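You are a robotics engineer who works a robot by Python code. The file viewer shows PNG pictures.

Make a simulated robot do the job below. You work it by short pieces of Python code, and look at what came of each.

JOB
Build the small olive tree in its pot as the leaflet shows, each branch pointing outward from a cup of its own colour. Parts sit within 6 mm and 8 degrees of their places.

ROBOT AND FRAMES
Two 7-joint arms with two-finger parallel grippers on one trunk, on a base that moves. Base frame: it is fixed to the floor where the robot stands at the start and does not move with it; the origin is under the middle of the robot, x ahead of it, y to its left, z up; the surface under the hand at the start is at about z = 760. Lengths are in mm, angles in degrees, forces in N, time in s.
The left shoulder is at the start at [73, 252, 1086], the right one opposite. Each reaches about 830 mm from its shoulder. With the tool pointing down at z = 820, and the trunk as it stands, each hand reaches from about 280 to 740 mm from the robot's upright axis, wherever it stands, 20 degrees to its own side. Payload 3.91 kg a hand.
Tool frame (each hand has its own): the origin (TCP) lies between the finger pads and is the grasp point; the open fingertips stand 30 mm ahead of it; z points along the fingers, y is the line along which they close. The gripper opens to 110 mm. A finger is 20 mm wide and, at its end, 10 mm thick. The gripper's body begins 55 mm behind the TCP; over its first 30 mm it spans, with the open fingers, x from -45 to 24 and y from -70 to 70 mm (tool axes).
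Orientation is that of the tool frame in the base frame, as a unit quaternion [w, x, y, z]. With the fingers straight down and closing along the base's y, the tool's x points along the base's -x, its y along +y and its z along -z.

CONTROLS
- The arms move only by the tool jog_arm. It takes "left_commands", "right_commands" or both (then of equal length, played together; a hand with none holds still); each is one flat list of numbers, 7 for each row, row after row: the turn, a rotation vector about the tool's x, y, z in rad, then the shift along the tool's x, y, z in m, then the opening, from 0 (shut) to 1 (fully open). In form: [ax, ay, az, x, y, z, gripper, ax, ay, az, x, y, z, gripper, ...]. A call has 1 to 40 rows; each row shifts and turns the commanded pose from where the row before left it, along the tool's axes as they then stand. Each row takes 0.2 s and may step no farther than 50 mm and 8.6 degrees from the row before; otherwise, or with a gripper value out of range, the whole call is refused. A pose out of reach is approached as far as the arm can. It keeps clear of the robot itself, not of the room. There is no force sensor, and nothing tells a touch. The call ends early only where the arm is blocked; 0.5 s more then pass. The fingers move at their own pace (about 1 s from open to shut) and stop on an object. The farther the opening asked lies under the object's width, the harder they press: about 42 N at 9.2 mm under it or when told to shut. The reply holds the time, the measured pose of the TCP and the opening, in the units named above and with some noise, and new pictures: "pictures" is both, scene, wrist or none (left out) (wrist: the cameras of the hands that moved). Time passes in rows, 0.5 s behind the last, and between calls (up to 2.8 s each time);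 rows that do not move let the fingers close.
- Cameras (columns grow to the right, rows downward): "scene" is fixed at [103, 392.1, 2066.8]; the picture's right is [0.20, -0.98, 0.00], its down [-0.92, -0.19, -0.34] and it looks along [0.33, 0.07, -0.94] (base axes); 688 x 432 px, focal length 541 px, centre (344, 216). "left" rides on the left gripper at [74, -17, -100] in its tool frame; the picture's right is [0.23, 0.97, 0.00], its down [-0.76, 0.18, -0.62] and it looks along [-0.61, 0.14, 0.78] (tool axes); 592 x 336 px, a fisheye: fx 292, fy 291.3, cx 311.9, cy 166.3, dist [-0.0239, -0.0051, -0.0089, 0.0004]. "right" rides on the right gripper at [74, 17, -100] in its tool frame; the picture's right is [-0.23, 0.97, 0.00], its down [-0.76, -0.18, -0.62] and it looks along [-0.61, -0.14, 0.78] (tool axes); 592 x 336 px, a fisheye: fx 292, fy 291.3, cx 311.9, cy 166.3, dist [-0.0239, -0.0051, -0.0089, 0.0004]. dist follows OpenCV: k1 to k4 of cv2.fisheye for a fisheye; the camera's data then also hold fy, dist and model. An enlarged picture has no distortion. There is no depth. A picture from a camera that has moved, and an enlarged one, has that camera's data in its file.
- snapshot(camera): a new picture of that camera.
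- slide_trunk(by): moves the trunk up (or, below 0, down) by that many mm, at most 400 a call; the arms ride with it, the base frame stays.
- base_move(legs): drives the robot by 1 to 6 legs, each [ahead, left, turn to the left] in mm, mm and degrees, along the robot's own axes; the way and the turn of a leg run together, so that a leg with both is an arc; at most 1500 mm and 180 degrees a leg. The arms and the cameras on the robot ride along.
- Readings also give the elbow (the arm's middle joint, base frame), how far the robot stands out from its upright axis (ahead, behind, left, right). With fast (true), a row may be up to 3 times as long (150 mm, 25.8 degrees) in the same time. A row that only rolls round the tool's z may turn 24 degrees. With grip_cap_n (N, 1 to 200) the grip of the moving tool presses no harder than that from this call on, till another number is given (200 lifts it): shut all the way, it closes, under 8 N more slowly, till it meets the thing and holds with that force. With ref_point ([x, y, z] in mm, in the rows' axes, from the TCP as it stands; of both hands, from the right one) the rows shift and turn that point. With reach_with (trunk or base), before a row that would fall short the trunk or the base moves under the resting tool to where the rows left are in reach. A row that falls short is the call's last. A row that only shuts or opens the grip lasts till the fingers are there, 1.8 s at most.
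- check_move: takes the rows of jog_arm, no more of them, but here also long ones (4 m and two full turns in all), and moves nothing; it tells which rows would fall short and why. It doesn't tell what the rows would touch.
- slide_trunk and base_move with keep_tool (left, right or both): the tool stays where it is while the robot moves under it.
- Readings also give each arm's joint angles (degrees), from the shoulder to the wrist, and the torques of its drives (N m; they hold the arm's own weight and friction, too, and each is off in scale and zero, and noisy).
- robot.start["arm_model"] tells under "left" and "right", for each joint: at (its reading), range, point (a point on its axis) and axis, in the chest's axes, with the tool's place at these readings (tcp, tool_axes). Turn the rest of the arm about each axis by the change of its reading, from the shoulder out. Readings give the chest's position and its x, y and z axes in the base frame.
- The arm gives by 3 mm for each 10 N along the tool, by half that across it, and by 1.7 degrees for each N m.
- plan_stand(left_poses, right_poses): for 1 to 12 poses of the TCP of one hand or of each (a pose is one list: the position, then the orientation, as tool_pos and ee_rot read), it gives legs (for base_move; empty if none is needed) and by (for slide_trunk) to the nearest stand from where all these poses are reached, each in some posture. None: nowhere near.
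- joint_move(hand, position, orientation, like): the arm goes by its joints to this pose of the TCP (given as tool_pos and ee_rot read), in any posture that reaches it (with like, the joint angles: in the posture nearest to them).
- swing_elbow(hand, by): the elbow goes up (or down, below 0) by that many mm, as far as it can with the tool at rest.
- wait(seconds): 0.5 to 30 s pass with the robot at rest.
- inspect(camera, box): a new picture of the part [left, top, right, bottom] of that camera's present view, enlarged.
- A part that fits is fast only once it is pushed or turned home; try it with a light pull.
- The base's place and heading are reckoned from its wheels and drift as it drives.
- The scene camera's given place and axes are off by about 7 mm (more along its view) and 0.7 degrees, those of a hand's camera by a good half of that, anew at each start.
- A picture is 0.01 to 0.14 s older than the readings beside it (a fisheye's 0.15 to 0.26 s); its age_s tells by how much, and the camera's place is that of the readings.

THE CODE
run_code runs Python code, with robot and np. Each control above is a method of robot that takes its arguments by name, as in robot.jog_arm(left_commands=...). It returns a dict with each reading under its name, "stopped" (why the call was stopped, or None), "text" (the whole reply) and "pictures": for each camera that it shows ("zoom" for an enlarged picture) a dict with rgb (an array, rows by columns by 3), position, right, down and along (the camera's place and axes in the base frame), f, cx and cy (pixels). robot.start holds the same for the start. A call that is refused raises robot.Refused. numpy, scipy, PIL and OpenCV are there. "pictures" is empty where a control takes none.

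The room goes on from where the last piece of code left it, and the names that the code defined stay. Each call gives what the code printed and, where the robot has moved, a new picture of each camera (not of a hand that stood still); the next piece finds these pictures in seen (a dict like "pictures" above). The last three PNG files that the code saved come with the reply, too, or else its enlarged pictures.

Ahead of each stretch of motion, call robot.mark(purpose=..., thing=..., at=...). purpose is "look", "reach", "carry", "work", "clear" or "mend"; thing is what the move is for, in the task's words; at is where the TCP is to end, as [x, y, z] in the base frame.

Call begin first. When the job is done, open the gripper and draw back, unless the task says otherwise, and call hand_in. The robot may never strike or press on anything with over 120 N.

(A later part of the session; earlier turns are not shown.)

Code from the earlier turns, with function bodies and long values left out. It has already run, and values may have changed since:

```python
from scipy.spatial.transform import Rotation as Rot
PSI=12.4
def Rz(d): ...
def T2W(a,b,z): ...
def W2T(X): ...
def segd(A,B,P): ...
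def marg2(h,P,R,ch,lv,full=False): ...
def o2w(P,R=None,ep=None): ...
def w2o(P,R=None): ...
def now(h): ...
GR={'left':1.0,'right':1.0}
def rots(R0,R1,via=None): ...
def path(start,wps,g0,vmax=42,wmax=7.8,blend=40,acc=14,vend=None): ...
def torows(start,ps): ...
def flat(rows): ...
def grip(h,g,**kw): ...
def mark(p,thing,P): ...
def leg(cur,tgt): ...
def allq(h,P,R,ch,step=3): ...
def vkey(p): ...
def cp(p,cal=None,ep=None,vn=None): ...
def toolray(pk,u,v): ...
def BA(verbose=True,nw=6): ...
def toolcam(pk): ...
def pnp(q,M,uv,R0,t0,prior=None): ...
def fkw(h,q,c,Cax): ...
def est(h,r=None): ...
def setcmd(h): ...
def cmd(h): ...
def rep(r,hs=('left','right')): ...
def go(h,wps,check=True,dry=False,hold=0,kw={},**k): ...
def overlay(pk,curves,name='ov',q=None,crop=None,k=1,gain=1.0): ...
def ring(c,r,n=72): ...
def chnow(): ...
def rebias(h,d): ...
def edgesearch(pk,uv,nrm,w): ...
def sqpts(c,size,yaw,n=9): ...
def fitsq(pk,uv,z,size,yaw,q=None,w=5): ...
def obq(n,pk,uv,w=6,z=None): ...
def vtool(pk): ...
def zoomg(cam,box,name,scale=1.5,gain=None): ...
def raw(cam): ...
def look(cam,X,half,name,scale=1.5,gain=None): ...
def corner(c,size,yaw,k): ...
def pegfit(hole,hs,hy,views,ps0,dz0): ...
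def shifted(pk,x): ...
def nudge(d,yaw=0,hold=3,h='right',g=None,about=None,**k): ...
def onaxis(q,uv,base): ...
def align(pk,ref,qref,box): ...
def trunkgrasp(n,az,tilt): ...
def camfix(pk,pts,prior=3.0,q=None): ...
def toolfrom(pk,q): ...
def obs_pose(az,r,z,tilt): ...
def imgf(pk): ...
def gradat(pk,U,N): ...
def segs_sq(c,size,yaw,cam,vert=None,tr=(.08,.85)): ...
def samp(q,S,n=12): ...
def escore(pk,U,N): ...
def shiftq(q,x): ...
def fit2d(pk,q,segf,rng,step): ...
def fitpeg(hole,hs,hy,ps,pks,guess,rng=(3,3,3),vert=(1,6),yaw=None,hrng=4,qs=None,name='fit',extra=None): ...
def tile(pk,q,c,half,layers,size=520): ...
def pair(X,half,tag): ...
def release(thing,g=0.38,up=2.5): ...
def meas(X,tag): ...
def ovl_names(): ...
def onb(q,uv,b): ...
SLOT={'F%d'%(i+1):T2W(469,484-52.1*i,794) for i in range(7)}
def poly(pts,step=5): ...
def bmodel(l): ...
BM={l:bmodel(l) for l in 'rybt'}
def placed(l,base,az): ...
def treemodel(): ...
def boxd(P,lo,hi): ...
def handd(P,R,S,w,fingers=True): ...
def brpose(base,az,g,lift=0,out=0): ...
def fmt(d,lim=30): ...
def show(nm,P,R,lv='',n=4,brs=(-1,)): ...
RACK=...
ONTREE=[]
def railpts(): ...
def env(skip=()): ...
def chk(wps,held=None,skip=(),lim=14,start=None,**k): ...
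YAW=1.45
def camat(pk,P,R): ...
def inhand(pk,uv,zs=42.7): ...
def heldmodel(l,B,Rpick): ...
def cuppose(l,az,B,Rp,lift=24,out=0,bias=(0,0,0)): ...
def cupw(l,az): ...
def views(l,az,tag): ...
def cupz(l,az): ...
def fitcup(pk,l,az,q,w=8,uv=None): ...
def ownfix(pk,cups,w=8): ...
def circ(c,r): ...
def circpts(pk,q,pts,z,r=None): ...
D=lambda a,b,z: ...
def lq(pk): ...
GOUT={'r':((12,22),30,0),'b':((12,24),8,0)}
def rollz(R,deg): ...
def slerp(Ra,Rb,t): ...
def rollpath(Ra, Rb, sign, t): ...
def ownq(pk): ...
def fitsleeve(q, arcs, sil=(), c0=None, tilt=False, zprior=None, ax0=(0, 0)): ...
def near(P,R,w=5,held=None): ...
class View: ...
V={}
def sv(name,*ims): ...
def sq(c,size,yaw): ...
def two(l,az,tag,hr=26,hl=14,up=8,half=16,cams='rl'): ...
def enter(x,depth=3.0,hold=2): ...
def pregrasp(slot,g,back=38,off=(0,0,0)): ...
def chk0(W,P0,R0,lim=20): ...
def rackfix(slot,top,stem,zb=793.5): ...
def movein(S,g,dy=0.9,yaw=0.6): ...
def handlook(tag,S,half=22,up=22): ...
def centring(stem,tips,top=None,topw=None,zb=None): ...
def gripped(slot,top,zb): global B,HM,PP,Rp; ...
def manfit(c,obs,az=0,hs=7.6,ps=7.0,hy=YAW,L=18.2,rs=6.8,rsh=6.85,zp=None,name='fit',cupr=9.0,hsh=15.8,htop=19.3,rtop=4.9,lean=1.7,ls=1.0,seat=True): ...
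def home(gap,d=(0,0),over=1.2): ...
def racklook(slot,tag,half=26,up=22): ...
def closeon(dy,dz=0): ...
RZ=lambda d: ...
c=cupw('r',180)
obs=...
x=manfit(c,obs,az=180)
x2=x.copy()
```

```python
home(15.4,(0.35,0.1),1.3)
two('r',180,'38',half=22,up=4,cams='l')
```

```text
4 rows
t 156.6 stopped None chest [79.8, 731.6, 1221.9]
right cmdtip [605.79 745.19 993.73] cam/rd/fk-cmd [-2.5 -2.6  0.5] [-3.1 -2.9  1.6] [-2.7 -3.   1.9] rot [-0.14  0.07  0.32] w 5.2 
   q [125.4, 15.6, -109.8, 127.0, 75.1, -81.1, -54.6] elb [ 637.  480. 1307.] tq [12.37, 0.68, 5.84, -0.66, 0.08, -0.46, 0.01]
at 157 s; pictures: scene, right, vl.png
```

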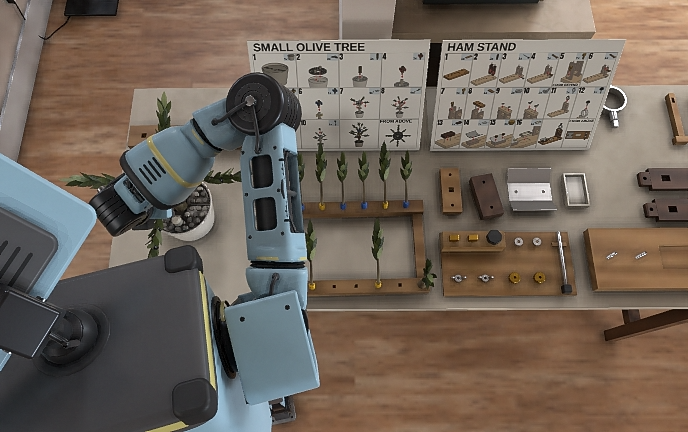

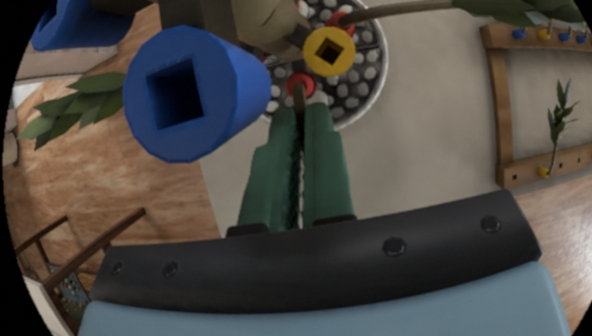

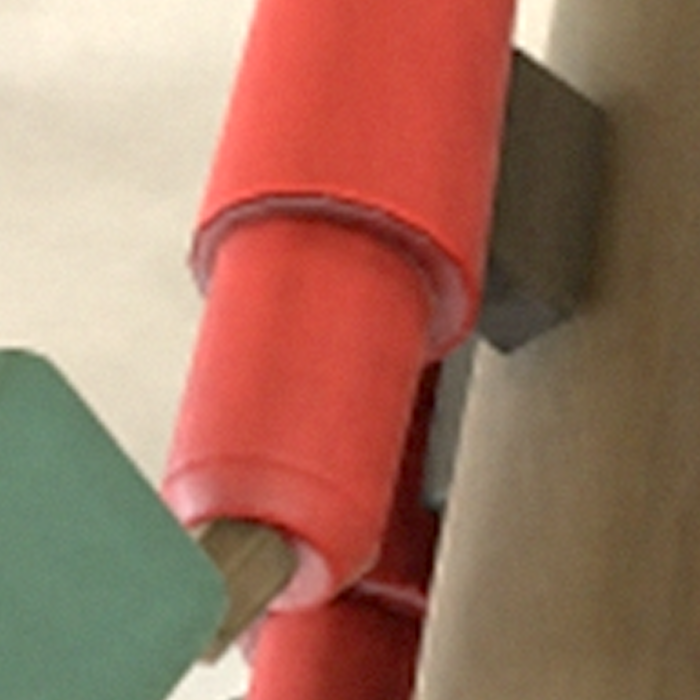

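```python
ONTREE.append(('r',180))
print(BM['y'][:30:2,:3].round(1).tolist())
def clr(P,R,w=5,skip=()):
    d=handd(P,R,env(skip),w); return {k:round(float(np.min(v))) for k,v in d.items() if np.min(v)<25}
for g in (((14,24),10,1),((15,25),14,1),((16,25),17,1)):
    print('grip',g)
    for s in ('F2','F5','B2','B5'):
        Pg,Rg=brpose(SLOT[s],0.6,g); print(' ',s,clr(Pg,Rg,16),end=' '); show(s,Pg,Rg,n=3)
    for az in (45,315,225,135):
        Pg,Rg=brpose(cupw('y',az),az+YAW,g,lift=25); Pq,Rq=brpose(cupw('y',az),az+YAW,g,lift=0); print(' ',az,clr(Pg,Rg),clr(Pq,Rq),end=' '); show(az,Pg,Rg,n=3)
```

```text
[[0.0, 0.0, 19.0], [4.0, 0.0, 27.5], [12.5, 0.0, 31.2], [21.0, 0.0, 35.0], [29.9, 0.0, 36.1], [38.7, 0.0, 37.3], [47.6, 0.0, 38.4], [56.0, 0.0, 40.6], [64.0, 0.0, 43.7], [72.0, 0.0, 46.9], [80.0, 0.0, 50.0], [88.3, 0.0, 54.0], [96.7, 0.0, 58.0], [105.0, 0.0, 62.0], [0.0, 0.0, 10.0]]
grip ((14, 24), 10, 1)
  F2 {'fing': 4, 'fingL': 25} F2 wrist [ 521.  434. 1033.]
    mg  4 [  4  72 -25 140  58 -85  68] [ 393  161 1099] clear 279
    mg  4 [ 34  80 -60 140  60 -75  74] [ 433  159 1144] clear 279
    mg  4 [ 109   77 -141  140   62  -62   82] [ 487  177 1201] clear 279
  F5 {'bodyL': 11, 'fing': 4, 'fingL': 25} F5 wrist [ 521.  278. 1033.]
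    mg  0 [ 157  146 -145  128   49 -110   13] [218 231 999] clear 427
    mg  8 [ 120  115 -139  128   67  -75   34] [ 283  134 1167] clear 427
    mg 15 [  4 110 -49 128  75 -36  50] [ 432  162 1305] clear 427
  B2 {'bodyL': 10, 'bumpL': 5, 'fing': 4, 'fingL': 25} B2 wrist [ 719.  410. 1033.]
    mg  2 [  28   42  -10  103   50 -113   32] [448 273 978] clear 284
    mg 27 [ 52  65 -54 103  74 -87  46] [ 494  209 1097] clear 284
    mg  5 [ 119   60 -142  103   97  -55   48] [ 562  238 1236] clear 284
  B5 {'bodyL': 10, 'bumpL': 5, 'fing': 4, 'fingL': 25} B5 wrist [ 719.  254. 1033.]
    mg 15 [  17   59   -1   91   62 -100   16] [ 417  194 1048] clear 438
    mg 31 [ 28  75 -29  91  78 -83  22] [ 438  166 1126] clear 438
    mg  8 [ 118   78 -139   91   97  -63   23] [ 483  174 1216] clear 438
  45 {'fing': 6} {'fing': 9} 45 wrist [ 706.  803. 1304.]
    mg  0 [ 105   11  -73   81   93 -114   40] [ 646  513 1220] clear 108
    mg 26 [ 130   10 -109   81  121  -89   32] [ 621  509 1344] clear 141
    mg  1 [ 152   -6 -145   81  159  -70    9] [ 543  577 1435] clear 147
  315 {'fing': 6} {'fing': 9} 315 wrist [ 711.  689. 1304.]
    mg  1 [  92   24  -55   98   88 -114  129] [ 641  427 1156] clear 138
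    mg 34 [ 127   31 -103   98  116  -81  122] [ 626  392 1318] clear 146
    mg  2 [ 155   13 -144   98  154  -56   96] [ 557  465 1450] clear 146
  225 {'fing': 6} {'fing': 9} 225 wrist [ 597.  684. 1304.]
    mg  1 [  91   26  -57  121   82 -114 -125] [ 640  417 1155] clear 140
    mg 22 [ 133   33 -103  121  102  -74 -126] [ 612  378 1346] clear 145
    mg  1 [ 169   10 -144  121  140  -37 -153] [ 495  468 1500] clear 145
  135 {'fing': 6} {'fing': 9} 135 wrist [ 592.  798. 1304.]
    mg  1 [ 106   12  -75  104   88 -113  -32] [ 647  505 1226] clear 112
    mg 27 [ 143    9 -114  104  116  -75  -40] [ 589  507 1406] clear 145
    mg  0 [ 170  -14 -145  104  161  -49  -73] [ 449  600 1493] clear 145
grip ((15, 25), 14, 1)
  F2 {'bumpL': 19, 'fing': 4, 'fingL': 23} F2 wrist [ 537.  434. 1031.]
    mg  7 [  2  65 -19 137  61 -93  63] [ 380  171 1069] clear 273
    mg  7 [ 27  77 -50 137  66 -79  70] [ 430  162 1130] clear 273
    mg  6 [ 110   75 -140  137   69  -62   77] [ 494  181 1203] clear 273
  F5 {'bodyL': 13, 'bumpL': 19, 'fing': 4, 'fingL': 23} F5 wrist [ 537.  278. 1031.]
    mg  0 [ 137  120 -147  126   67  -88   30] [ 272  146 1120] clear 422
    mg 17 [  98  105 -123  126   75  -67   37] [ 335  129 1211] clear 422
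    mg 17 [  4 108 -46 126  82 -42  43] [ 431  159 1295] clear 422
  B2 {'bodyL': 4, 'bump': 23, 'bumpL': 5, 'fing': 4, 'fingL': 21} B2 wrist [ 735.  411. 1031.]
    mg  2 [  33   44  -16   99   55 -113   34] [464 267 992] clear 287
    mg 28 [ 62  65 -65  99  80 -87  45] [ 510  214 1111] clear 287
    mg  1 [ 120   56 -145   99  106  -56   43] [ 575  254 1243] clear 287
  B5 {'bodyL': 4, 'bump': 23, 'bumpL': 5, 'fing': 4, 'fingL': 21} B5 wrist [ 735.  254. 1031.]
    mg  9 [  22   57   -3   87   60 -105   14] [ 430  206 1038] clear 440
    mg 28 [ 37  74 -38  87  80 -87  20] [ 452  173 1125] clear 440
    mg  4 [ 120   74 -143   87  103  -64   20] [ 502  186 1222] clear 440
  45 {'fing': 7} {'fing': 11} 45 wrist [ 717.  815. 1302.]
    mg  0 [ 108    9  -77   76   97 -114   38] [ 643  523 1233] clear 110
    mg 24 [ 131    7 -113   76  126  -91   29] [ 616  527 1348] clear 142
    mg  1 [ 149   -8 -145   76  160  -75    8] [ 548  587 1424] clear 151
  315 {'fing': 7} {'fing': 11} 315 wrist [ 723.  678. 1302.]
    mg  0 [  89   24  -51   97   89 -115  128] [ 639  427 1143] clear 142
    mg 33 [123  33 -99  97 116 -82 120] [ 629  384 1301] clear 151
    mg  1 [ 155   14 -146   97  158  -56   91] [ 559  460 1447] clear 151
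  225 {'fing': 7} {'fing': 12} 225 wrist [ 586.  672. 1302.]
    mg  3 [  91   28  -57  124   80 -112 -125] [ 638  407 1152] clear 146
    mg 19 [ 134   35 -104  124   98  -72 -124] [ 609  367 1346] clear 150
    mg  2 [ 168   14 -142  124  130  -35 -144] [ 501  447 1496] clear 150
  135 {'fing': 8} {'fing': 12} 135 wrist [ 580.  809. 1302.]
    mg  1 [ 109   11  -78  103   88 -113  -31] [ 645  514 1240] clear 115
    mg 27 [ 142    7 -113  103  114  -78  -37] [ 588  518 1404] clear 150
    mg  1 [ 168  -13 -141  103  152  -52  -64] [ 458  596 1490] clear 150
grip ((16, 25), 17, 1)
  F2 {'bumpL': 13, 'fing': 4, 'fingL': 20} F2 wrist [ 549.  434. 1028.]
    mg  9 [   1   59  -14  135   62 -101   59] [ 366  186 1039] clear 269
    mg  9 [ 22  75 -42 135  69 -84  67] [ 425  165 1114] clear 269
    mg  8 [ 110   74 -139  135   74  -62   74] [ 500  185 1203] clear 269
  F5 {'bodyL': 16, 'bumpL': 13, 'fing': 4, 'fingL': 20} F5 wrist [ 549.  278. 1028.]
    mg  1 [ 131  113 -146  124   72  -83   33] [ 304  136 1150] clear 420
    mg 19 [  83  101 -110  124   79  -66   37] [ 360  132 1224] clear 420
    mg 19 [  6 106 -46 124  86 -48  40] [ 427  155 1284] clear 420
  B2 {'body': 22, 'bodyL': -2, 'bump': 21, 'bumpL': 5, 'fing': 4, 'fingL': 17} B2 wrist [ 747.  411. 1028.]
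    mg  0 [  35   44  -17   96   56 -115   33] [473 272 995] clear 290
    mg 26 [ 64  63 -67  96  82 -89  43] [ 518  221 1110] clear 290
    mg  3 [ 118   55 -143   96  109  -59   40] [ 579  259 1238] clear 290
  B5 {'body': 22, 'bodyL': -2, 'bump': 21, 'bumpL': 5, 'fing': 4, 'fingL': 17} B5 wrist [ 747.  254. 1028.]
    mg  5 [  25   54   -3   84   57 -110   11] [ 440  218 1029] clear 441
    mg 25 [ 44  73 -44  84  82 -89  19] [ 463  179 1124] clear 442
    mg  0 [ 121   70 -146   84  109  -65   17] [ 518  197 1227] clear 442
  45 {'fing': 8} {'fing': 13} 45 wrist [ 726.  823. 1299.]
    mg  0 [ 110    7  -81   72  100 -114   36] [ 641  532 1244] clear 111
    mg 20 [ 130    5 -113   72  127  -94   27] [ 616  538 1342] clear 141
    mg  1 [ 147   -9 -146   72  160  -80    8] [ 552  596 1414] clear 152
  315 {'fing': 8} {'fing': 13} 315 wrist [ 732.  669. 1299.]
    mg  2 [  88   25  -50   96   91 -113  127] [ 638  421 1142] clear 147
    mg 34 [123  34 -99  96 119 -80 118] [ 628  378 1299] clear 155
    mg  0 [ 154   14 -147   96  162  -57   88] [ 562  456 1444] clear 155
  225 {'fing': 8} {'fing': 13} 225 wrist [ 578.  663. 1299.]
    mg  1 [  87   27  -53  127   76 -114 -125] [ 633  409 1132] clear 148
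    mg 16 [ 130   37 -100  127   94  -73 -121] [ 613  358 1329] clear 153
    mg  1 [ 169   15 -143  127  125  -31 -139] [ 498  441 1498] clear 153
  135 {'fing': 8} {'fing': 13} 135 wrist [ 572.  817. 1299.]
    mg  2 [ 112    9  -82  103   89 -113  -30] [ 642  520 1254] clear 118
    mg 25 [ 144    4 -115  103  115  -78  -37] [ 577  531 1415] clear 153
    mg  0 [ 170  -17 -142  103  153  -52  -64] [ 443  612 1489] clear 153
at 157 s; pictures: none, as the robot has not moved
```

```python
print(BM['y'][BM['y'][:,4]>0][::8,:3].round(0).tolist())
for g in (((12,23),12,0),((12,22),18,0),((12,22),24,0)):
    print('grip',g)
    for s in ('F2','F5'):
        Pg,Rg=brpose(SLOT[s],0.6,g); print(' ',s,clr(Pg,Rg,16),end=' '); show(s,Pg,Rg,n=3)
    for az in (225,):
        Pg,Rg=brpose(cupw('y',az),az+YAW,g,lift=25); Pq,Rq=brpose(cupw('y',az),az+YAW,g,lift=0); print(' ',az,clr(Pg,Rg),clr(Pq,Rq),end=' '); show(az,Pg,Rg,n=3)
look('left',SLOT['F2']+D(60,0,50),45,'l39',1.2)
```

```text
[[53.0, -0.0, 39.0], [69.0, -9.0, 58.0], [78.0, -2.0, 53.0], [91.0, -9.0, 74.0], [111.0, -2.0, 65.0], [134.0, -11.0, 79.0], [108.0, -4.0, 57.0], [134.0, -11.0, 55.0], [65.0, -4.0, 39.0], [90.0, -13.0, 38.0]]
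grip ((12, 23), 12, 0)
  F2 {'fing': 4} F2 wrist [ 526.  431. 1031.]
    mg  5 [   4   71  -25  138   61  -86 -114] [ 393  161 1098] clear 279
    mg  5 [  33   80  -58  138   63  -76 -108] [ 433  159 1143] clear 279
    mg  5 [ 109   77 -140  138   65  -62 -101] [ 486  176 1200] clear 279
  F5 {'bodyL': 8, 'fing': 4} F5 wrist [ 526.  275. 1031.]
    mg  1 [ 157  145 -145  127   50 -112 -167] [223 229 998] clear 428
    mg  7 [ 121  114 -139  127   69  -76 -147] [ 288  134 1166] clear 428
    mg 16 [   2  110  -47  127   79  -37 -134] [ 435  163 1304] clear 428
  225 {'fing': 4} {'bump': 21, 'fing': 8} 225 wrist [ 591.  682. 1302.]
    mg  2 [  91   26  -57  122   80 -113   55] [ 639  416 1152] clear 140
    mg 21 [ 133   33 -103  122  100  -73   55] [ 612  377 1345] clear 145
    mg  1 [ 169   10 -144  122  138  -34   30] [ 494  467 1501] clear 145
grip ((12, 22), 18, 0)
  F2 {'fing': 4, 'fingL': 23} F2 wrist [ 549.  431. 1024.]
    mg  9 [   2   62  -16  134   64  -98 -120] [ 373  179 1052] clear 272
    mg  9 [  30   77  -52  134   70  -80 -113] [ 433  164 1127] clear 272
    mg  0 [ 115   72 -147  134   75  -59 -106] [ 509  190 1213] clear 272
  F5 {'bodyL': 13, 'fing': 4, 'fingL': 23} F5 wrist [ 549.  275. 1024.]
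    mg  0 [ 131  113 -146  123   72  -84 -148] [ 302  136 1148] clear 423
    mg 20 [  86  101 -114  123   80  -66 -144] [ 359  131 1220] clear 423
    mg 20 [   7  105  -46  123   87  -48 -141] [ 426  154 1280] clear 423
  225 {'fing': 5} {'fing': 11} 225 wrist [ 576.  666. 1295.]
    mg  1 [  86   27  -53  127   74 -113   55] [ 633  411 1130] clear 144
    mg 16 [ 129   36 -100  127   92  -73   60] [ 615  361 1326] clear 149
    mg  1 [ 168   14 -142  127  122  -30   44] [ 500  445 1497] clear 149
grip ((12, 22), 24, 0)
  F2 {'bodyL': 20, 'camL': 12, 'fing': 4, 'fingL': 19} F2 wrist [ 570.  431. 1016.]
    mg  1 [   2   48   -8  130   62 -114 -128] [348 218 994] clear 266
    mg 14 [  20   71  -38  130   75  -89 -118] [ 423  172 1094] clear 266
    mg  3 [ 113   70 -143  130   85  -60 -112] [ 518  197 1210] clear 266
  F5 {'bodyL': 18, 'camL': 12, 'fing': 4, 'fingL': 19} F5 wrist [ 570.  275. 1016.]
    mg  0 [ 127  104 -146  119   80  -81 -147] [ 346  133 1173] clear 419
    mg 24 [  84   97 -111  119   85  -71 -146] [ 380  135 1215] clear 419
    mg 24 [   1  102  -38  119   92  -56 -145] [ 432  153 1263] clear 419
  225 {'fing': 5} {'fing': 13} 225 wrist [ 561.  650. 1287.]
    mg  1 [  81   27  -49  132   67 -113   53] [ 625  408 1106] clear 150
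    mg 12 [ 130   39 -100  132   85  -70   64] [ 611  348 1324] clear 154
    mg  0 [ 170   15 -143  132  106  -25   58] [ 496  436 1499] clear 154
at 157 s; pictures: l39.png
```

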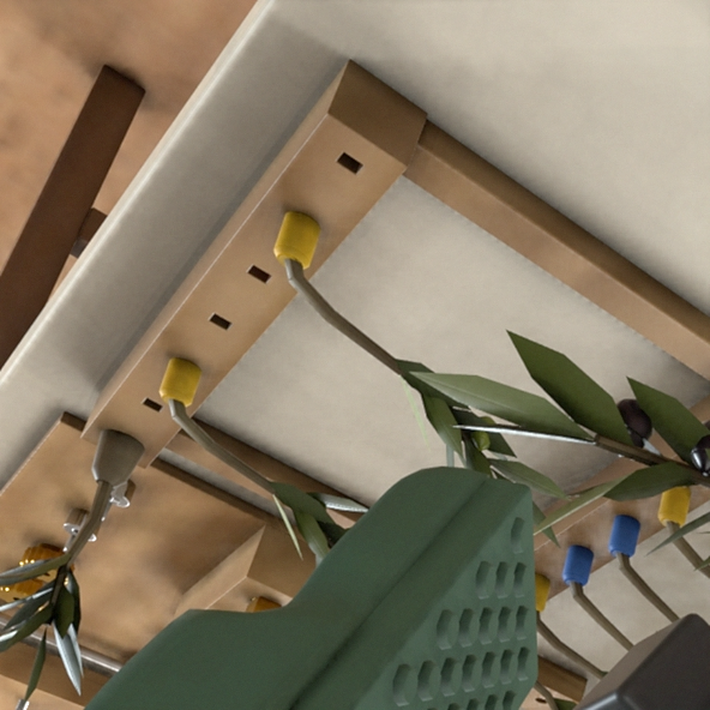

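```python
GOUT['y']=((12,22),18,0)
P0,R0=cmd('right')
biasF=np.array([-3.5,-3.8,1.5])
Pa,Rg=pregrasp('F2',GOUT['y'],off=(2.5,0.6,0))
W=[(P0-70*R0[:,2]+D(0,0,12),R0,0.17,30),
   (T2W(560,670,1130),slerp(R0,Rg,0.3),0.2,50),
   (T2W(555,530,1040),slerp(R0,Rg,0.8),0.2,80),
   (Pa-60*Rg[:,2]+D(-5,5,0),Rg,0.2,50),
   (Pa,Rg,0.2)]
chk0(W,P0,R0,28)
go('right',W,dry=True)
```

```text
16 rows; near: 0[body:22 bodyL:24 bumpL:16 cam:16 fing:1 fingL:17] 1[fing:5 fingL:18] 2[fingL:22] 13[fingL:22] 14[fing:19 fingL:17] 15[fing:14 fingL:16]
16 rows; CHECK: every row is in reach
at 157 s; pictures: scene
```

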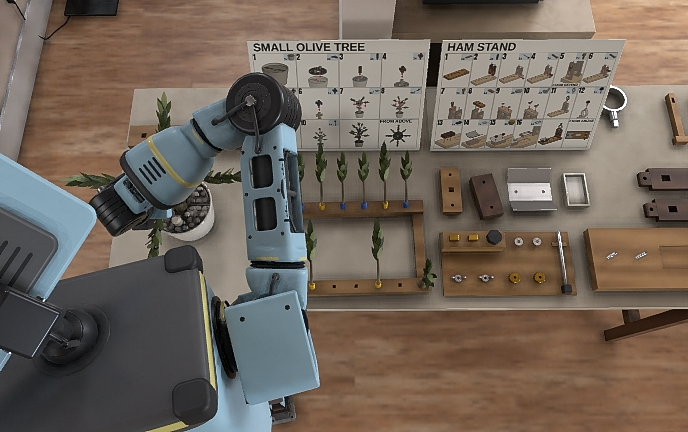

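```python
release('red branch 4',0.15,1.3)
mark('reach','yellow branch 1',Pa)
go('right',W,hold=2)
racklook('F2','40',half=30,up=16)
```

```text
None 16.0
18 rows
t 161.0 stopped None chest [80.9, 732.7, 1221.6]
right cmdtip [498.29 435.04 849.21] cam/rd/fk-cmd [-2.6 -4.2  2.5] [-2.  -4.3  2.4] [-0.5 -3.3  1.9] rot [-0.05 -0.15  0.1 ] w 22.0 
   q [105.8, 80.1, -124.9, 136.6, 80.3, -71.7, -110.5] elb [ 477.  170. 1195.] tq [5.88, 0.8, 5.78, 2.84, 0.37, -0.53, 0.04]
at 161 s; pictures: scene, right, vr.png
```

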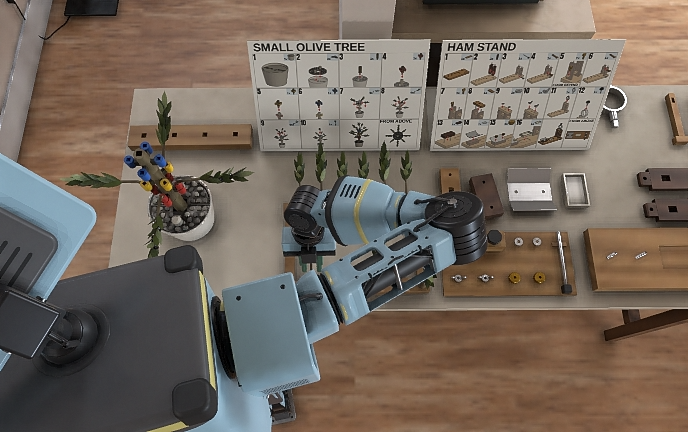

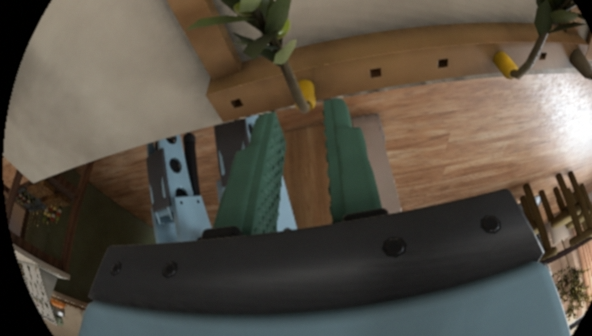

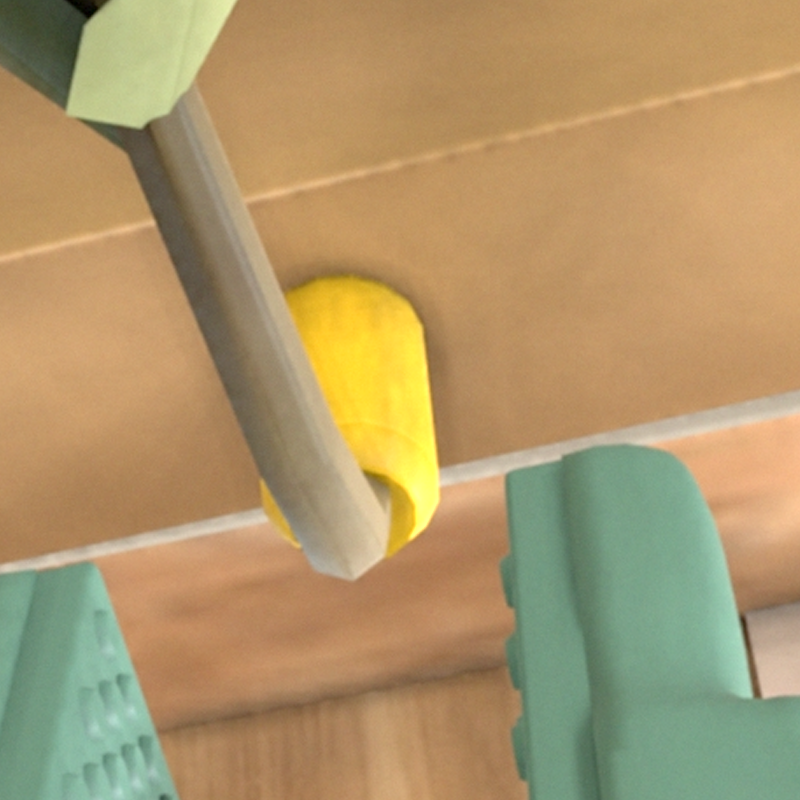

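```python
def sidefix(slot,arc,sil,stem,zb=792):
    v=V['r']
    x,e=fitsleeve(v.q,[(0,6.85,[v.px(*p) for p in arc])],[v.px(*p) for p in sil],SLOT[slot],zprior=(zb,0.7))
    print('sleeve',(W2T(x)-W2T(SLOT[slot])).round(2),e.round(2))
    for u,vv,h in stem: print(' stem',(W2T(v.hit(u,vv,x[2]+h))-W2T(x)).round(1))
    P,R=cmd('right'); print('B',(R.T@(x-P)).round(2))
    return x
S=sidefix('F2',[(287,292),(318,279),(352,276),(385,286),(410,303),(423,328)],[(428,370),(438,470),(261,490)],[(165,130,38.5),(235,300,36.3),(312,470,34),(345,550,28)])
```

```text
sleeve [52.   -7.46 47.94] [ 3.32  1.52 -0.11 -0.93 -0.67  0.48 -4.19 -4.12  4.7   5.71]
 stem [36.5  6.3 38.5]
 stem [27.3  6.3 36.3]
 stem [16.2  6.  34. ]
 stem [ 5.4  6.7 28. ]
B [23.74 10.84 29.94]
at 161 s; pictures: none, as the robot has not moved
```

```python
def sidefix(slot,arc,sil,stem,zb=792):
    v=V['r']; X=np.array([v.hit(*p,zb) for p in arc]); d=X.mean(0)-v.q['position']; d[2]=0; d/=np.linalg.norm(d)
    c0=X.mean(0)+5*d
    x,e=fitsleeve(v.q,[(0,6.85,[v.px(*p) for p in arc])],[v.px(*p) for p in sil],c0,zprior=(zb,0.7))
    print('sleeve',(W2T(x)-W2T(SLOT[slot])).round(2),e.round(2))
    for u,vv,h in stem: print(' stem',(W2T(v.hit(u,vv,x[2]+h))-W2T(x)).round(1))
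    P,R=cmd('right'); print('B',(R.T@(x-P)).round(2))
    return x
S=sidefix('F2',[(287,292),(318,279),(352,276),(385,286),(410,303),(423,328)],[(428,370),(438,470),(261,490)],[(165,130,38.5),(235,300,36.3),(312,470,34),(345,550,28)])
```

```text
sleeve [ 4.72  7.42 -0.13] [-0.01 -0.03  0.01 -0.07  0.05  0.07  0.16  0.05  0.29  0.21]
 stem [50.   0.5 38.5]
 stem [35.8  0.3 36.3]
 stem [18.9 -0.5 34. ]
 stem [ 5.   0.1 28. ]
B [-6.23 -4.54 90.22]
at 161 s; pictures: none, as the robot has not moved
```

```python
S=SLOT['F2']+D(3.7,7.5,-1.3)
movein(S,GOUT['y'],dy=0)
handlook('41',S,up=14)
```

```text
5 rows
t 162.2 stopped None chest [80.9, 732.7, 1221.6]
right cmdtip [484.27 436.12 813.27] cam/rd/fk-cmd [-0.9 -3.9  2.7] [-0.2 -4.6  1.6] [ 0.2 -3.3  1.8] rot [-0.17 -0.2   0.2 ] w 17.1 
   q [99.9, 77.0, -127.1, 134.6, 74.1, -66.0, -107.6] elb [ 490.  179. 1184.] tq [5.83, 0.79, 5.31, 3.22, 0.41, -0.39, -0.08]
at 162 s; pictures: scene, right, vr.png
```

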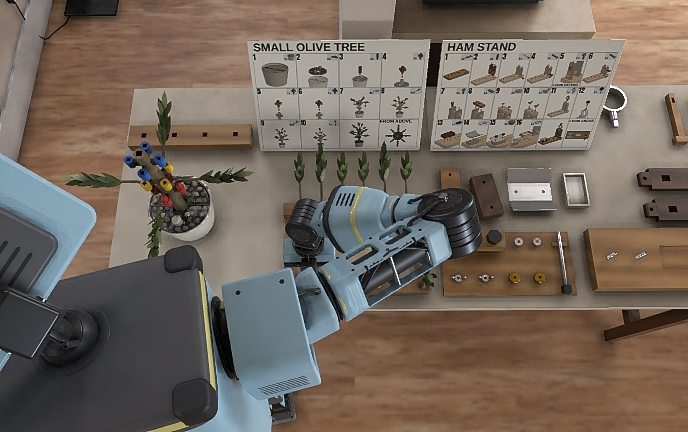

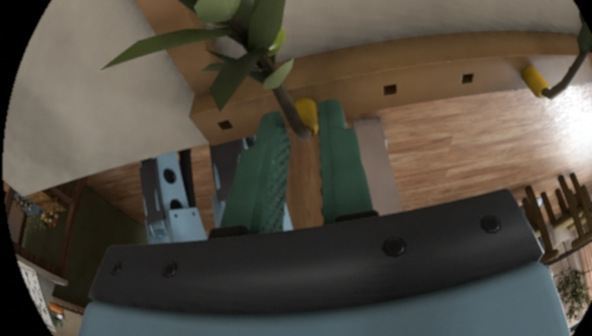

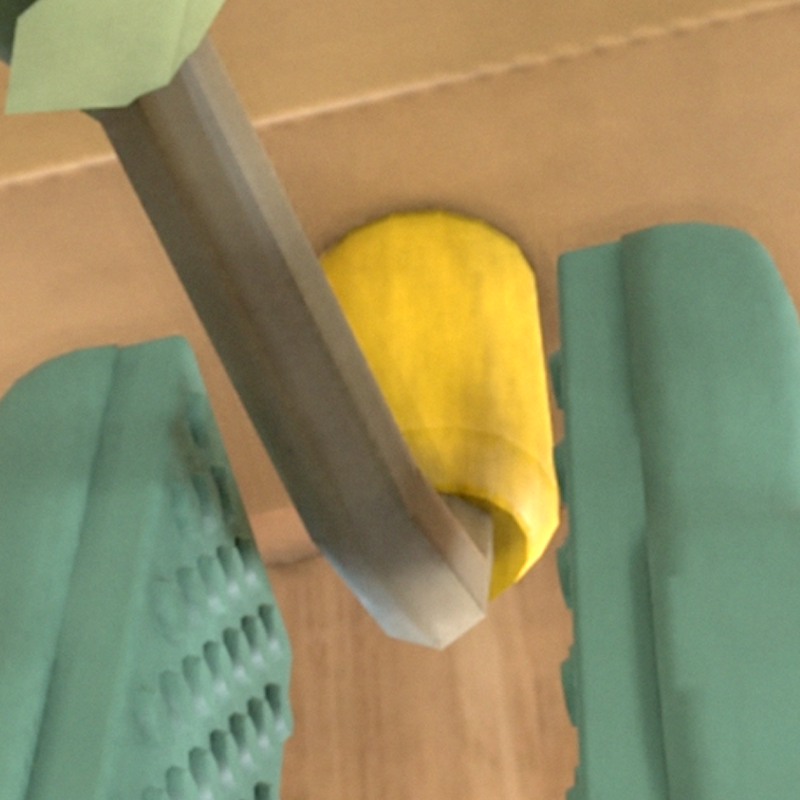

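```python
S=sidefix('F2',[(322,258),(350,233),(392,213),(440,209),(483,220),(516,243),(535,275)],[(543,350),(553,450)],[(160,110,38.5),(265,320,36.3),(375,520,34),(432,610,28)],zb=792.3)
dy=centring([(265,320,36.3),(375,520,34),(432,610,28)],[(183,336),(560,255)],zb=S[2])
```

```text
sleeve [ 4.78  6.95 -1.95] [-0.03 -0.08  0.05  0.06  0.01 -0.05 -0.01  0.03 -0.05 -0.03]
 stem [49.5  1.  38.5]
 stem [35.7  0.7 36.3]
 stem [19.4 -0.1 34. ]
 stem [ 4.8  0.1 28. ]
B [-3.39 -2.83 53.42]
tips [[  8.7 -12.   30. ]
 [  8.7   7.7  30. ]] centre -2.14
 stem [19.3 -3.2  7.9]
 stem [ 4.5 -2.5 15.1]
 stem [-7.5 -2.9 25.3]
stem - centre -0.70
at 162 s; pictures: none, as the robot has not moved
```

```python
closeon(-0.6)
handlook('42',S,up=14)
```

```text
t 163.0 stopped None chest [80.9, 732.6, 1221.6]
right cmdtip [484.27 436.72 813.27] cam/rd/fk-cmd [-0.8 -3.3  2.3] [-1.  -4.2  2.2] [ 0.3 -2.6  2.3] rot [-0.12 -0.15  0.17] w 5.2 
   q [99.9, 76.8, -127.0, 134.7, 74.1, -66.0, -107.4] elb [ 489.  177. 1184.] tq [5.56, -0.05, 4.88, 3.25, 0.38, -0.25, -0.02]
at 163 s; pictures: scene, right, vr.png
```

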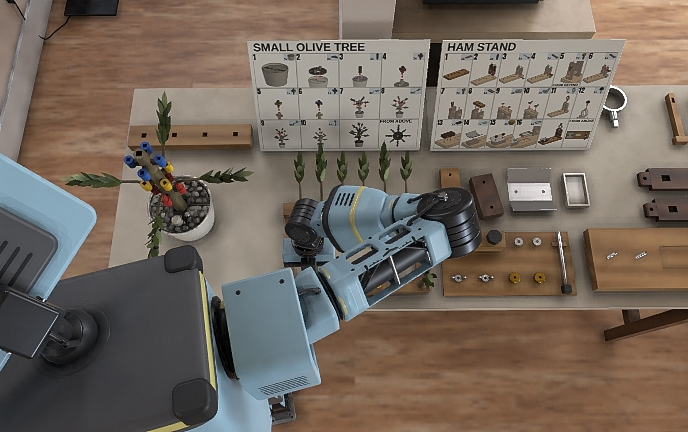

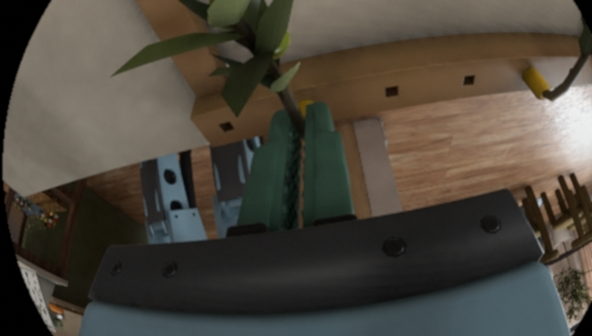

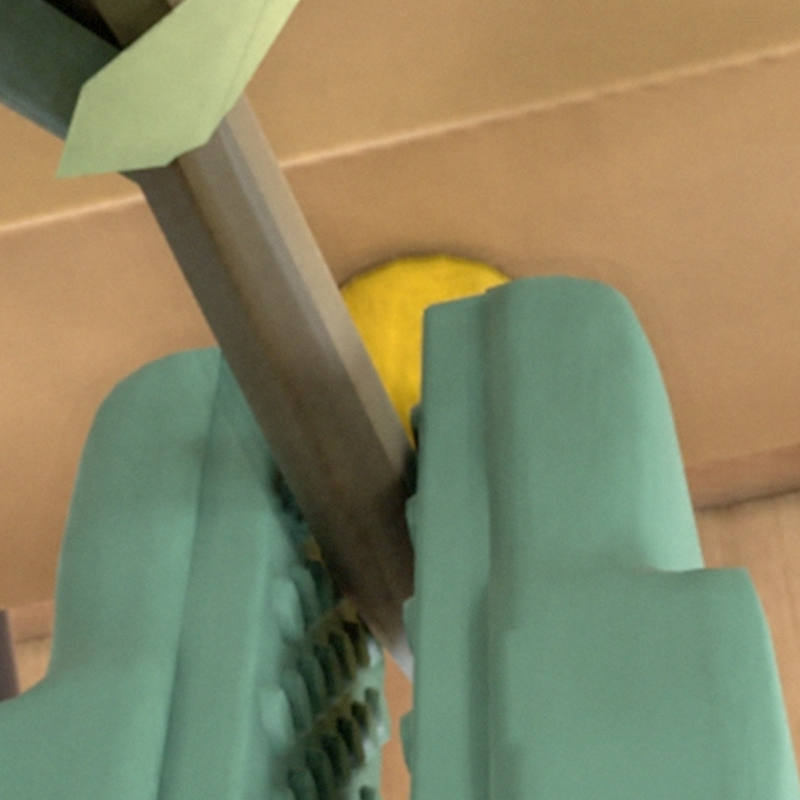

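```python
PP,Rp=cmd('right'); B=np.array([-3.4,-1.9,53.4]); HM=heldmodel(RACK.pop('F2'),B,Rp)
P,R=PP,Rp
bias=(-1,-2,-0.5)
Pc,Rc=cuppose('y',225,B,Rp,lift=25,out=3.0,bias=bias)
Po,Ro=cuppose('y',225,B,Rp,lift=28,out=38,bias=bias)
print(W2T(Pc),W2T(Po))
RZ=lambda d: Rz(d)@Rp
W=[(P+[0,0,34],R,0,12),(P+D(35,10,150),RZ(-20),0,70),(T2W(595,570,1110),RZ(-85),0,70),(Po+D(-8,-20,10),RZ(-128),0,30),(Po,Rc,0,20),(Pc,Rc,0)]
chk(W,held=HM,lim=30)
```

```text
[ 615.5   709.03 1115.29] [ 591.39  683.67 1118.29]
23 rows; near: 0[fing:26 held:-8] 1[held:-1] 2[held:23] 20[fing:23 held:13] 21[fing:9 held:5] 22[fing:4 held:4]
every row is in reach
at 163 s; pictures: scene
```

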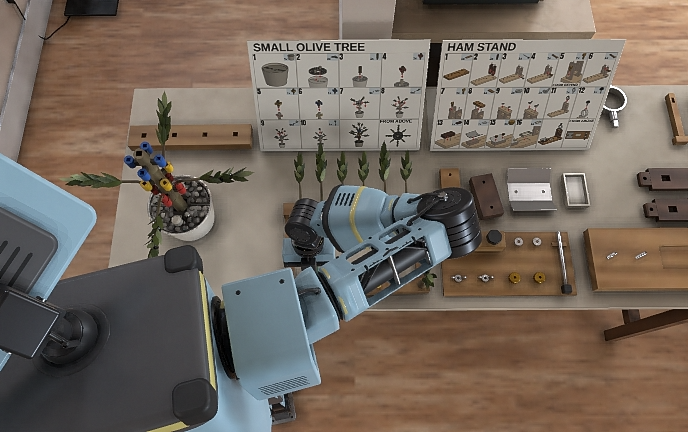

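```python
mark('carry','yellow branch 1',Pc)
go('right',W,hold=3)
two('y',225,'43',hr=30,half=17,up=8)
```

```text
26 rows
t 168.3 stopped None chest [78.5, 731.7, 1223.9]
right cmdtip [ 621.89  715.75 1086.76] cam/rd/fk-cmd [-3.8 -0.5  1.9] [-3.6  0.4  0.7] [-3.4  0.1 -0.5] rot [-0.11  0.09  0.3 ] w 5.2 
   q [131.2, 35.8, -100.7, 127.9, 92.7, -71.8, 60.1] elb [ 612.  361. 1335.] tq [12.14, -0.42, 7.22, -2.71, -0.15, -0.06, 0.05]
at 168 s; pictures: scene, right, vr.png, vl.png
```

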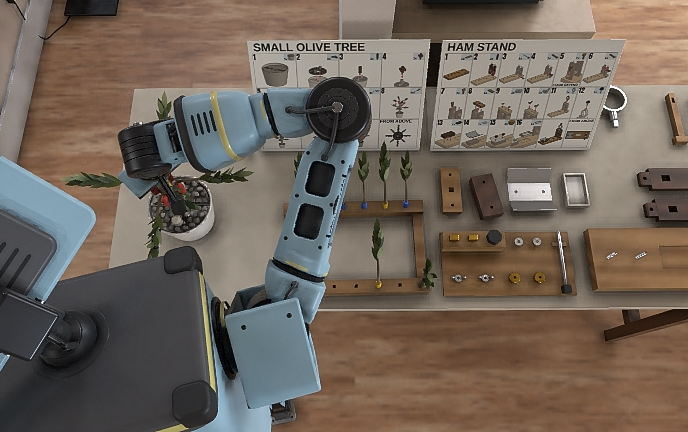

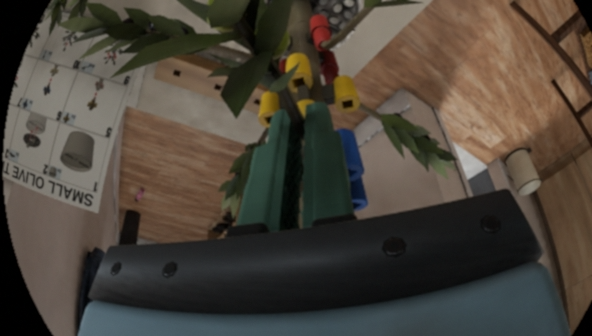

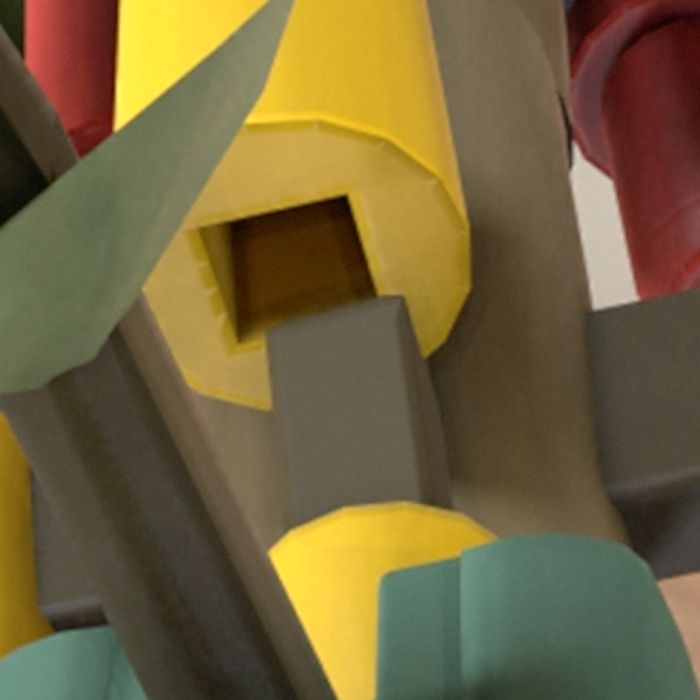

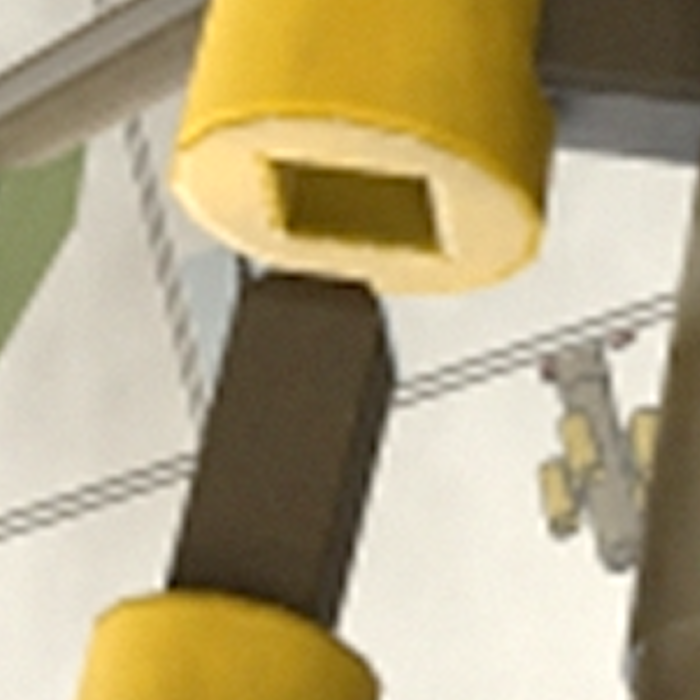

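```python
c=cupw('y',225)
obs={'r':dict(hole=[(199,228),(348,194),(235,344)],sil=[(267,345),(290,520),(435,390),(452,500)],tip=[(266,336),(404,298)],arc=[(272,548),(300,524),(345,506),(400,502),(450,512),(492,534)]),
 'l':dict(hole=[(269,158),(428,177),(442,254),(283,232)],sil=[(232,320),(168,580),(393,400),(334,620)],tip=[(239,292),(381,308),(397,380)],arc=[(95,622),(125,600),(170,589),(230,592),(290,608),(340,636),(374,670)])}
x=manfit(c,obs,az=225,hy=YAW+45)
```

```text
chamfer top - hole (a,b,z) [-2.05  1.75  8.48] sd [0.13 0.11 0.18] lean a,b [-3.3 -0.7] yaw 0.7 L 17.8 r top/base/sh/cup [4.9  6.82 6.85 9.  ] cost 8.7 gap to seat 26.3
  r camera off [-2.3  1.5 -0.8]
  l camera off [ 0.7  0.7 -0.2]
at 168 s; pictures: fit.png
```

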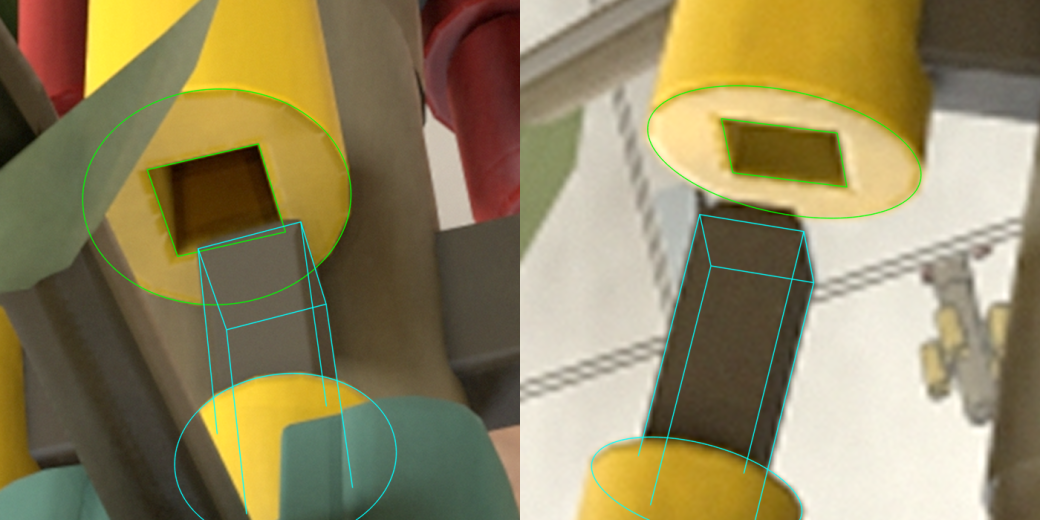

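```python
def align(x,zto=4.2,unlean=(0,0),yaw=0,gain=0.9,hold=2):
    P,R=cmd('right'); tip=P+R@B-[0,0,18]
    Rr=Rot.from_rotvec(Rz(PSI)@np.radians([unlean[1],-unlean[0],yaw])).as_matrix()
    P1=tip+Rr@(P-tip)+D(-gain*x[0],-gain*x[1],zto-x[2])
    go('right',[(P1,Rr@R,GR['right'])],hold=hold)
align(x,unlean=(-2.2,0.0))
two('y',225,'44',hr=30,half=17,up=8)
```

```text
4 rows
t 169.2 stopped None chest [78.5, 731.7, 1223.9]
right cmdtip [ 625.24  714.18 1082.78] cam/rd/fk-cmd [-2.8 -1.7  0.9] [-3.2 -1.4  0.6] [-3.3 -0.2 -0.1] rot [-0.02  0.01  0.31] w 5.2 
   q [130.1, 36.6, -100.6, 126.4, 94.4, -71.5, 57.6] elb [ 616.  358. 1328.] tq [12.58, -1.51, 7.53, -1.49, -0.16, -0.07, 0.04]
at 169 s; pictures: scene, right, vr.png, vl.png
```

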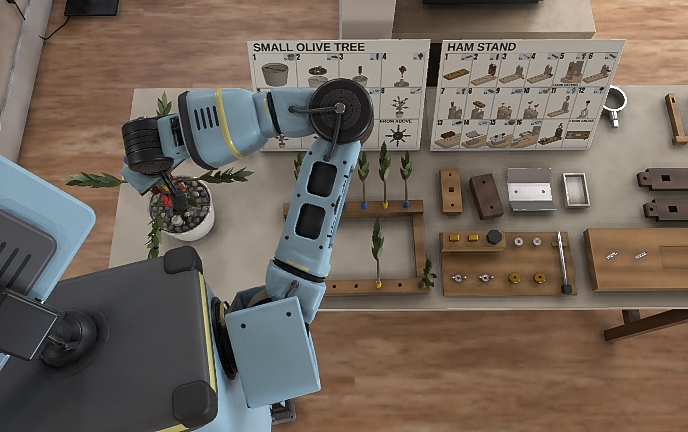

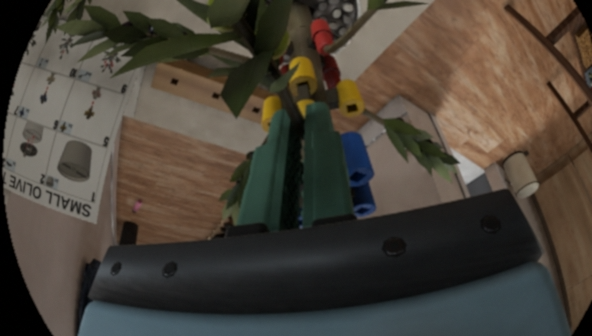

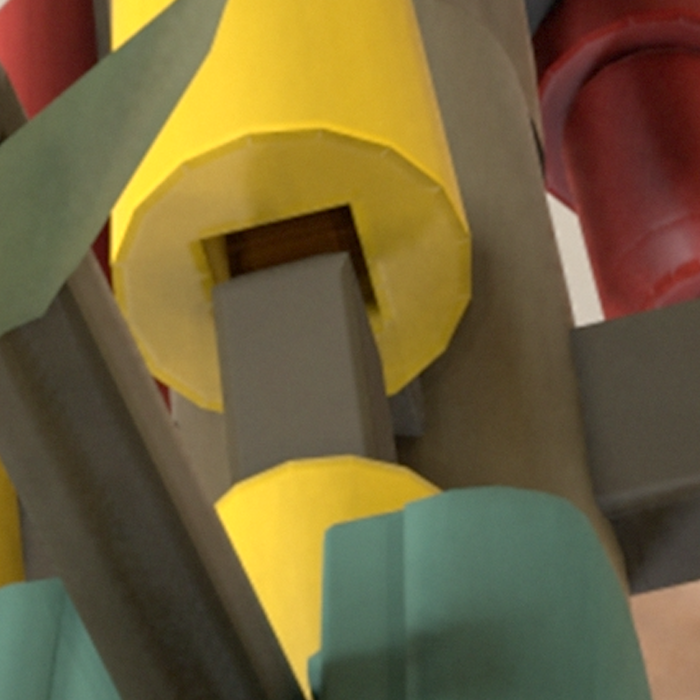

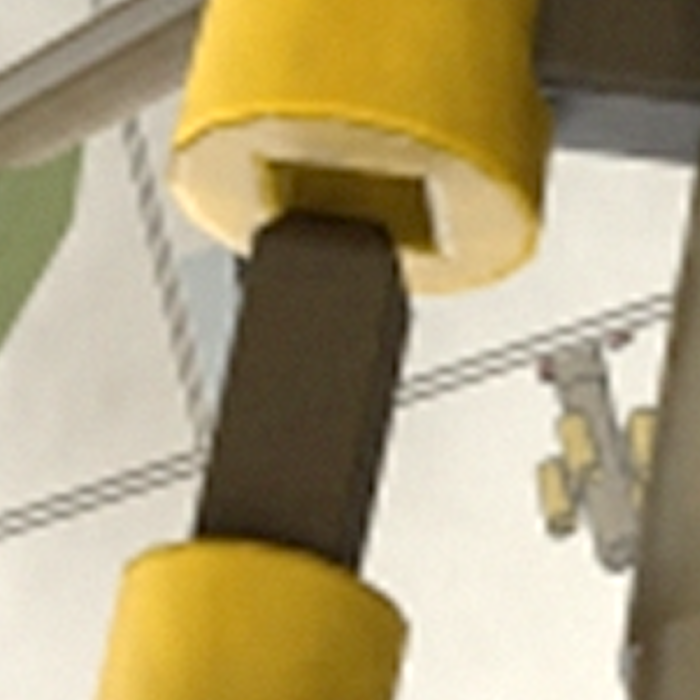

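```python
obs={'r':dict(hole=[(201,239),(351,204)],hedge=[(376,300)],sil=[(215,300),(232,480),(380,350),(397,455)],tip=[(214,290),(351,255)],arc=[(218,500),(245,480),(290,461),(345,455),(395,464),(437,488)]),
 'l':dict(hole=[(264,159),(424,178),(439,255)],sil=[(247,265),(196,530),(408,335),(361,565)],tip=[(253,236),(393,252),(411,318)],arc=[(125,572),(155,549),(200,538),(260,541),(320,557),(370,584),(404,620)])}
x=manfit(c,obs,az=225,hy=YAW+45,lean=0.8)
```

```text
chamfer top - hole (a,b,z) [-0.28 -0.2   3.89] sd [0.12 0.11 0.19] lean a,b [-0.7 -0.7] yaw 1.0 L 17.7 r top/base/sh/cup [4.9  6.82 6.85 9.  ] cost 4.9 gap to seat 21.6
  r camera off [-2.4  1.1 -0.9]
  l camera off [ 0.8  0.8 -0.3]
at 169 s; pictures: fit.png
```

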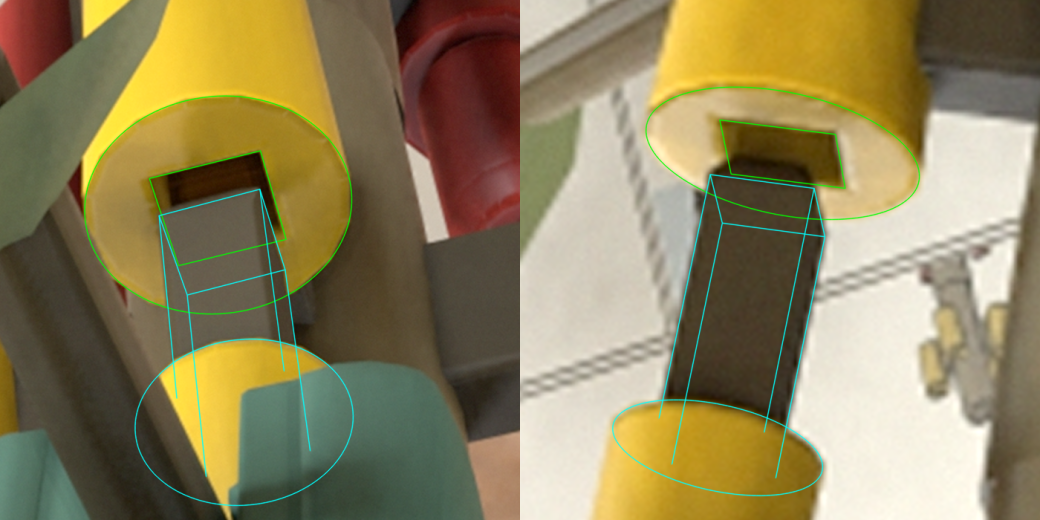

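```python
def insert(x,over=1.3,lean=True):
    P,R=cmd('right'); d=-x[:2]; gap=x[2]+x[6]; dl=-np.radians(x[3:5])*9
    go('right',[(P+D(d[0],d[1],-1.5),R,GR['right'],1),(P+D(d[0],d[1],-x[2]-1.5),R,GR['right'],2),(P+D(d[0]+dl[0],d[1]+dl[1],-gap-over),R,GR['right'])],hold=2,vmax=8,acc=5)
P,R=cmd('right')
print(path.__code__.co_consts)
insert(x)
two('y',225,'45',half=22,up=4)
```

```text
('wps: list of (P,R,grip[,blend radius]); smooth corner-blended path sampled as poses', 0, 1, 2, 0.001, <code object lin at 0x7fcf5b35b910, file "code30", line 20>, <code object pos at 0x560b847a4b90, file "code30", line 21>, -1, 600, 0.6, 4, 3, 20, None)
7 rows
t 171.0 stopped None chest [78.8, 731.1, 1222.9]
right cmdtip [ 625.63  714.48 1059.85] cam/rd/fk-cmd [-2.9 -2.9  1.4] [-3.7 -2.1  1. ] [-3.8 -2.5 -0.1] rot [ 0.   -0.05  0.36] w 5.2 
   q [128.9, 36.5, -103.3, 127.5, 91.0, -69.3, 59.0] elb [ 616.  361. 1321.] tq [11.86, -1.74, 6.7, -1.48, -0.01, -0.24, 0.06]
at 171 s; pictures: scene, right, vr.png, vl.png
```

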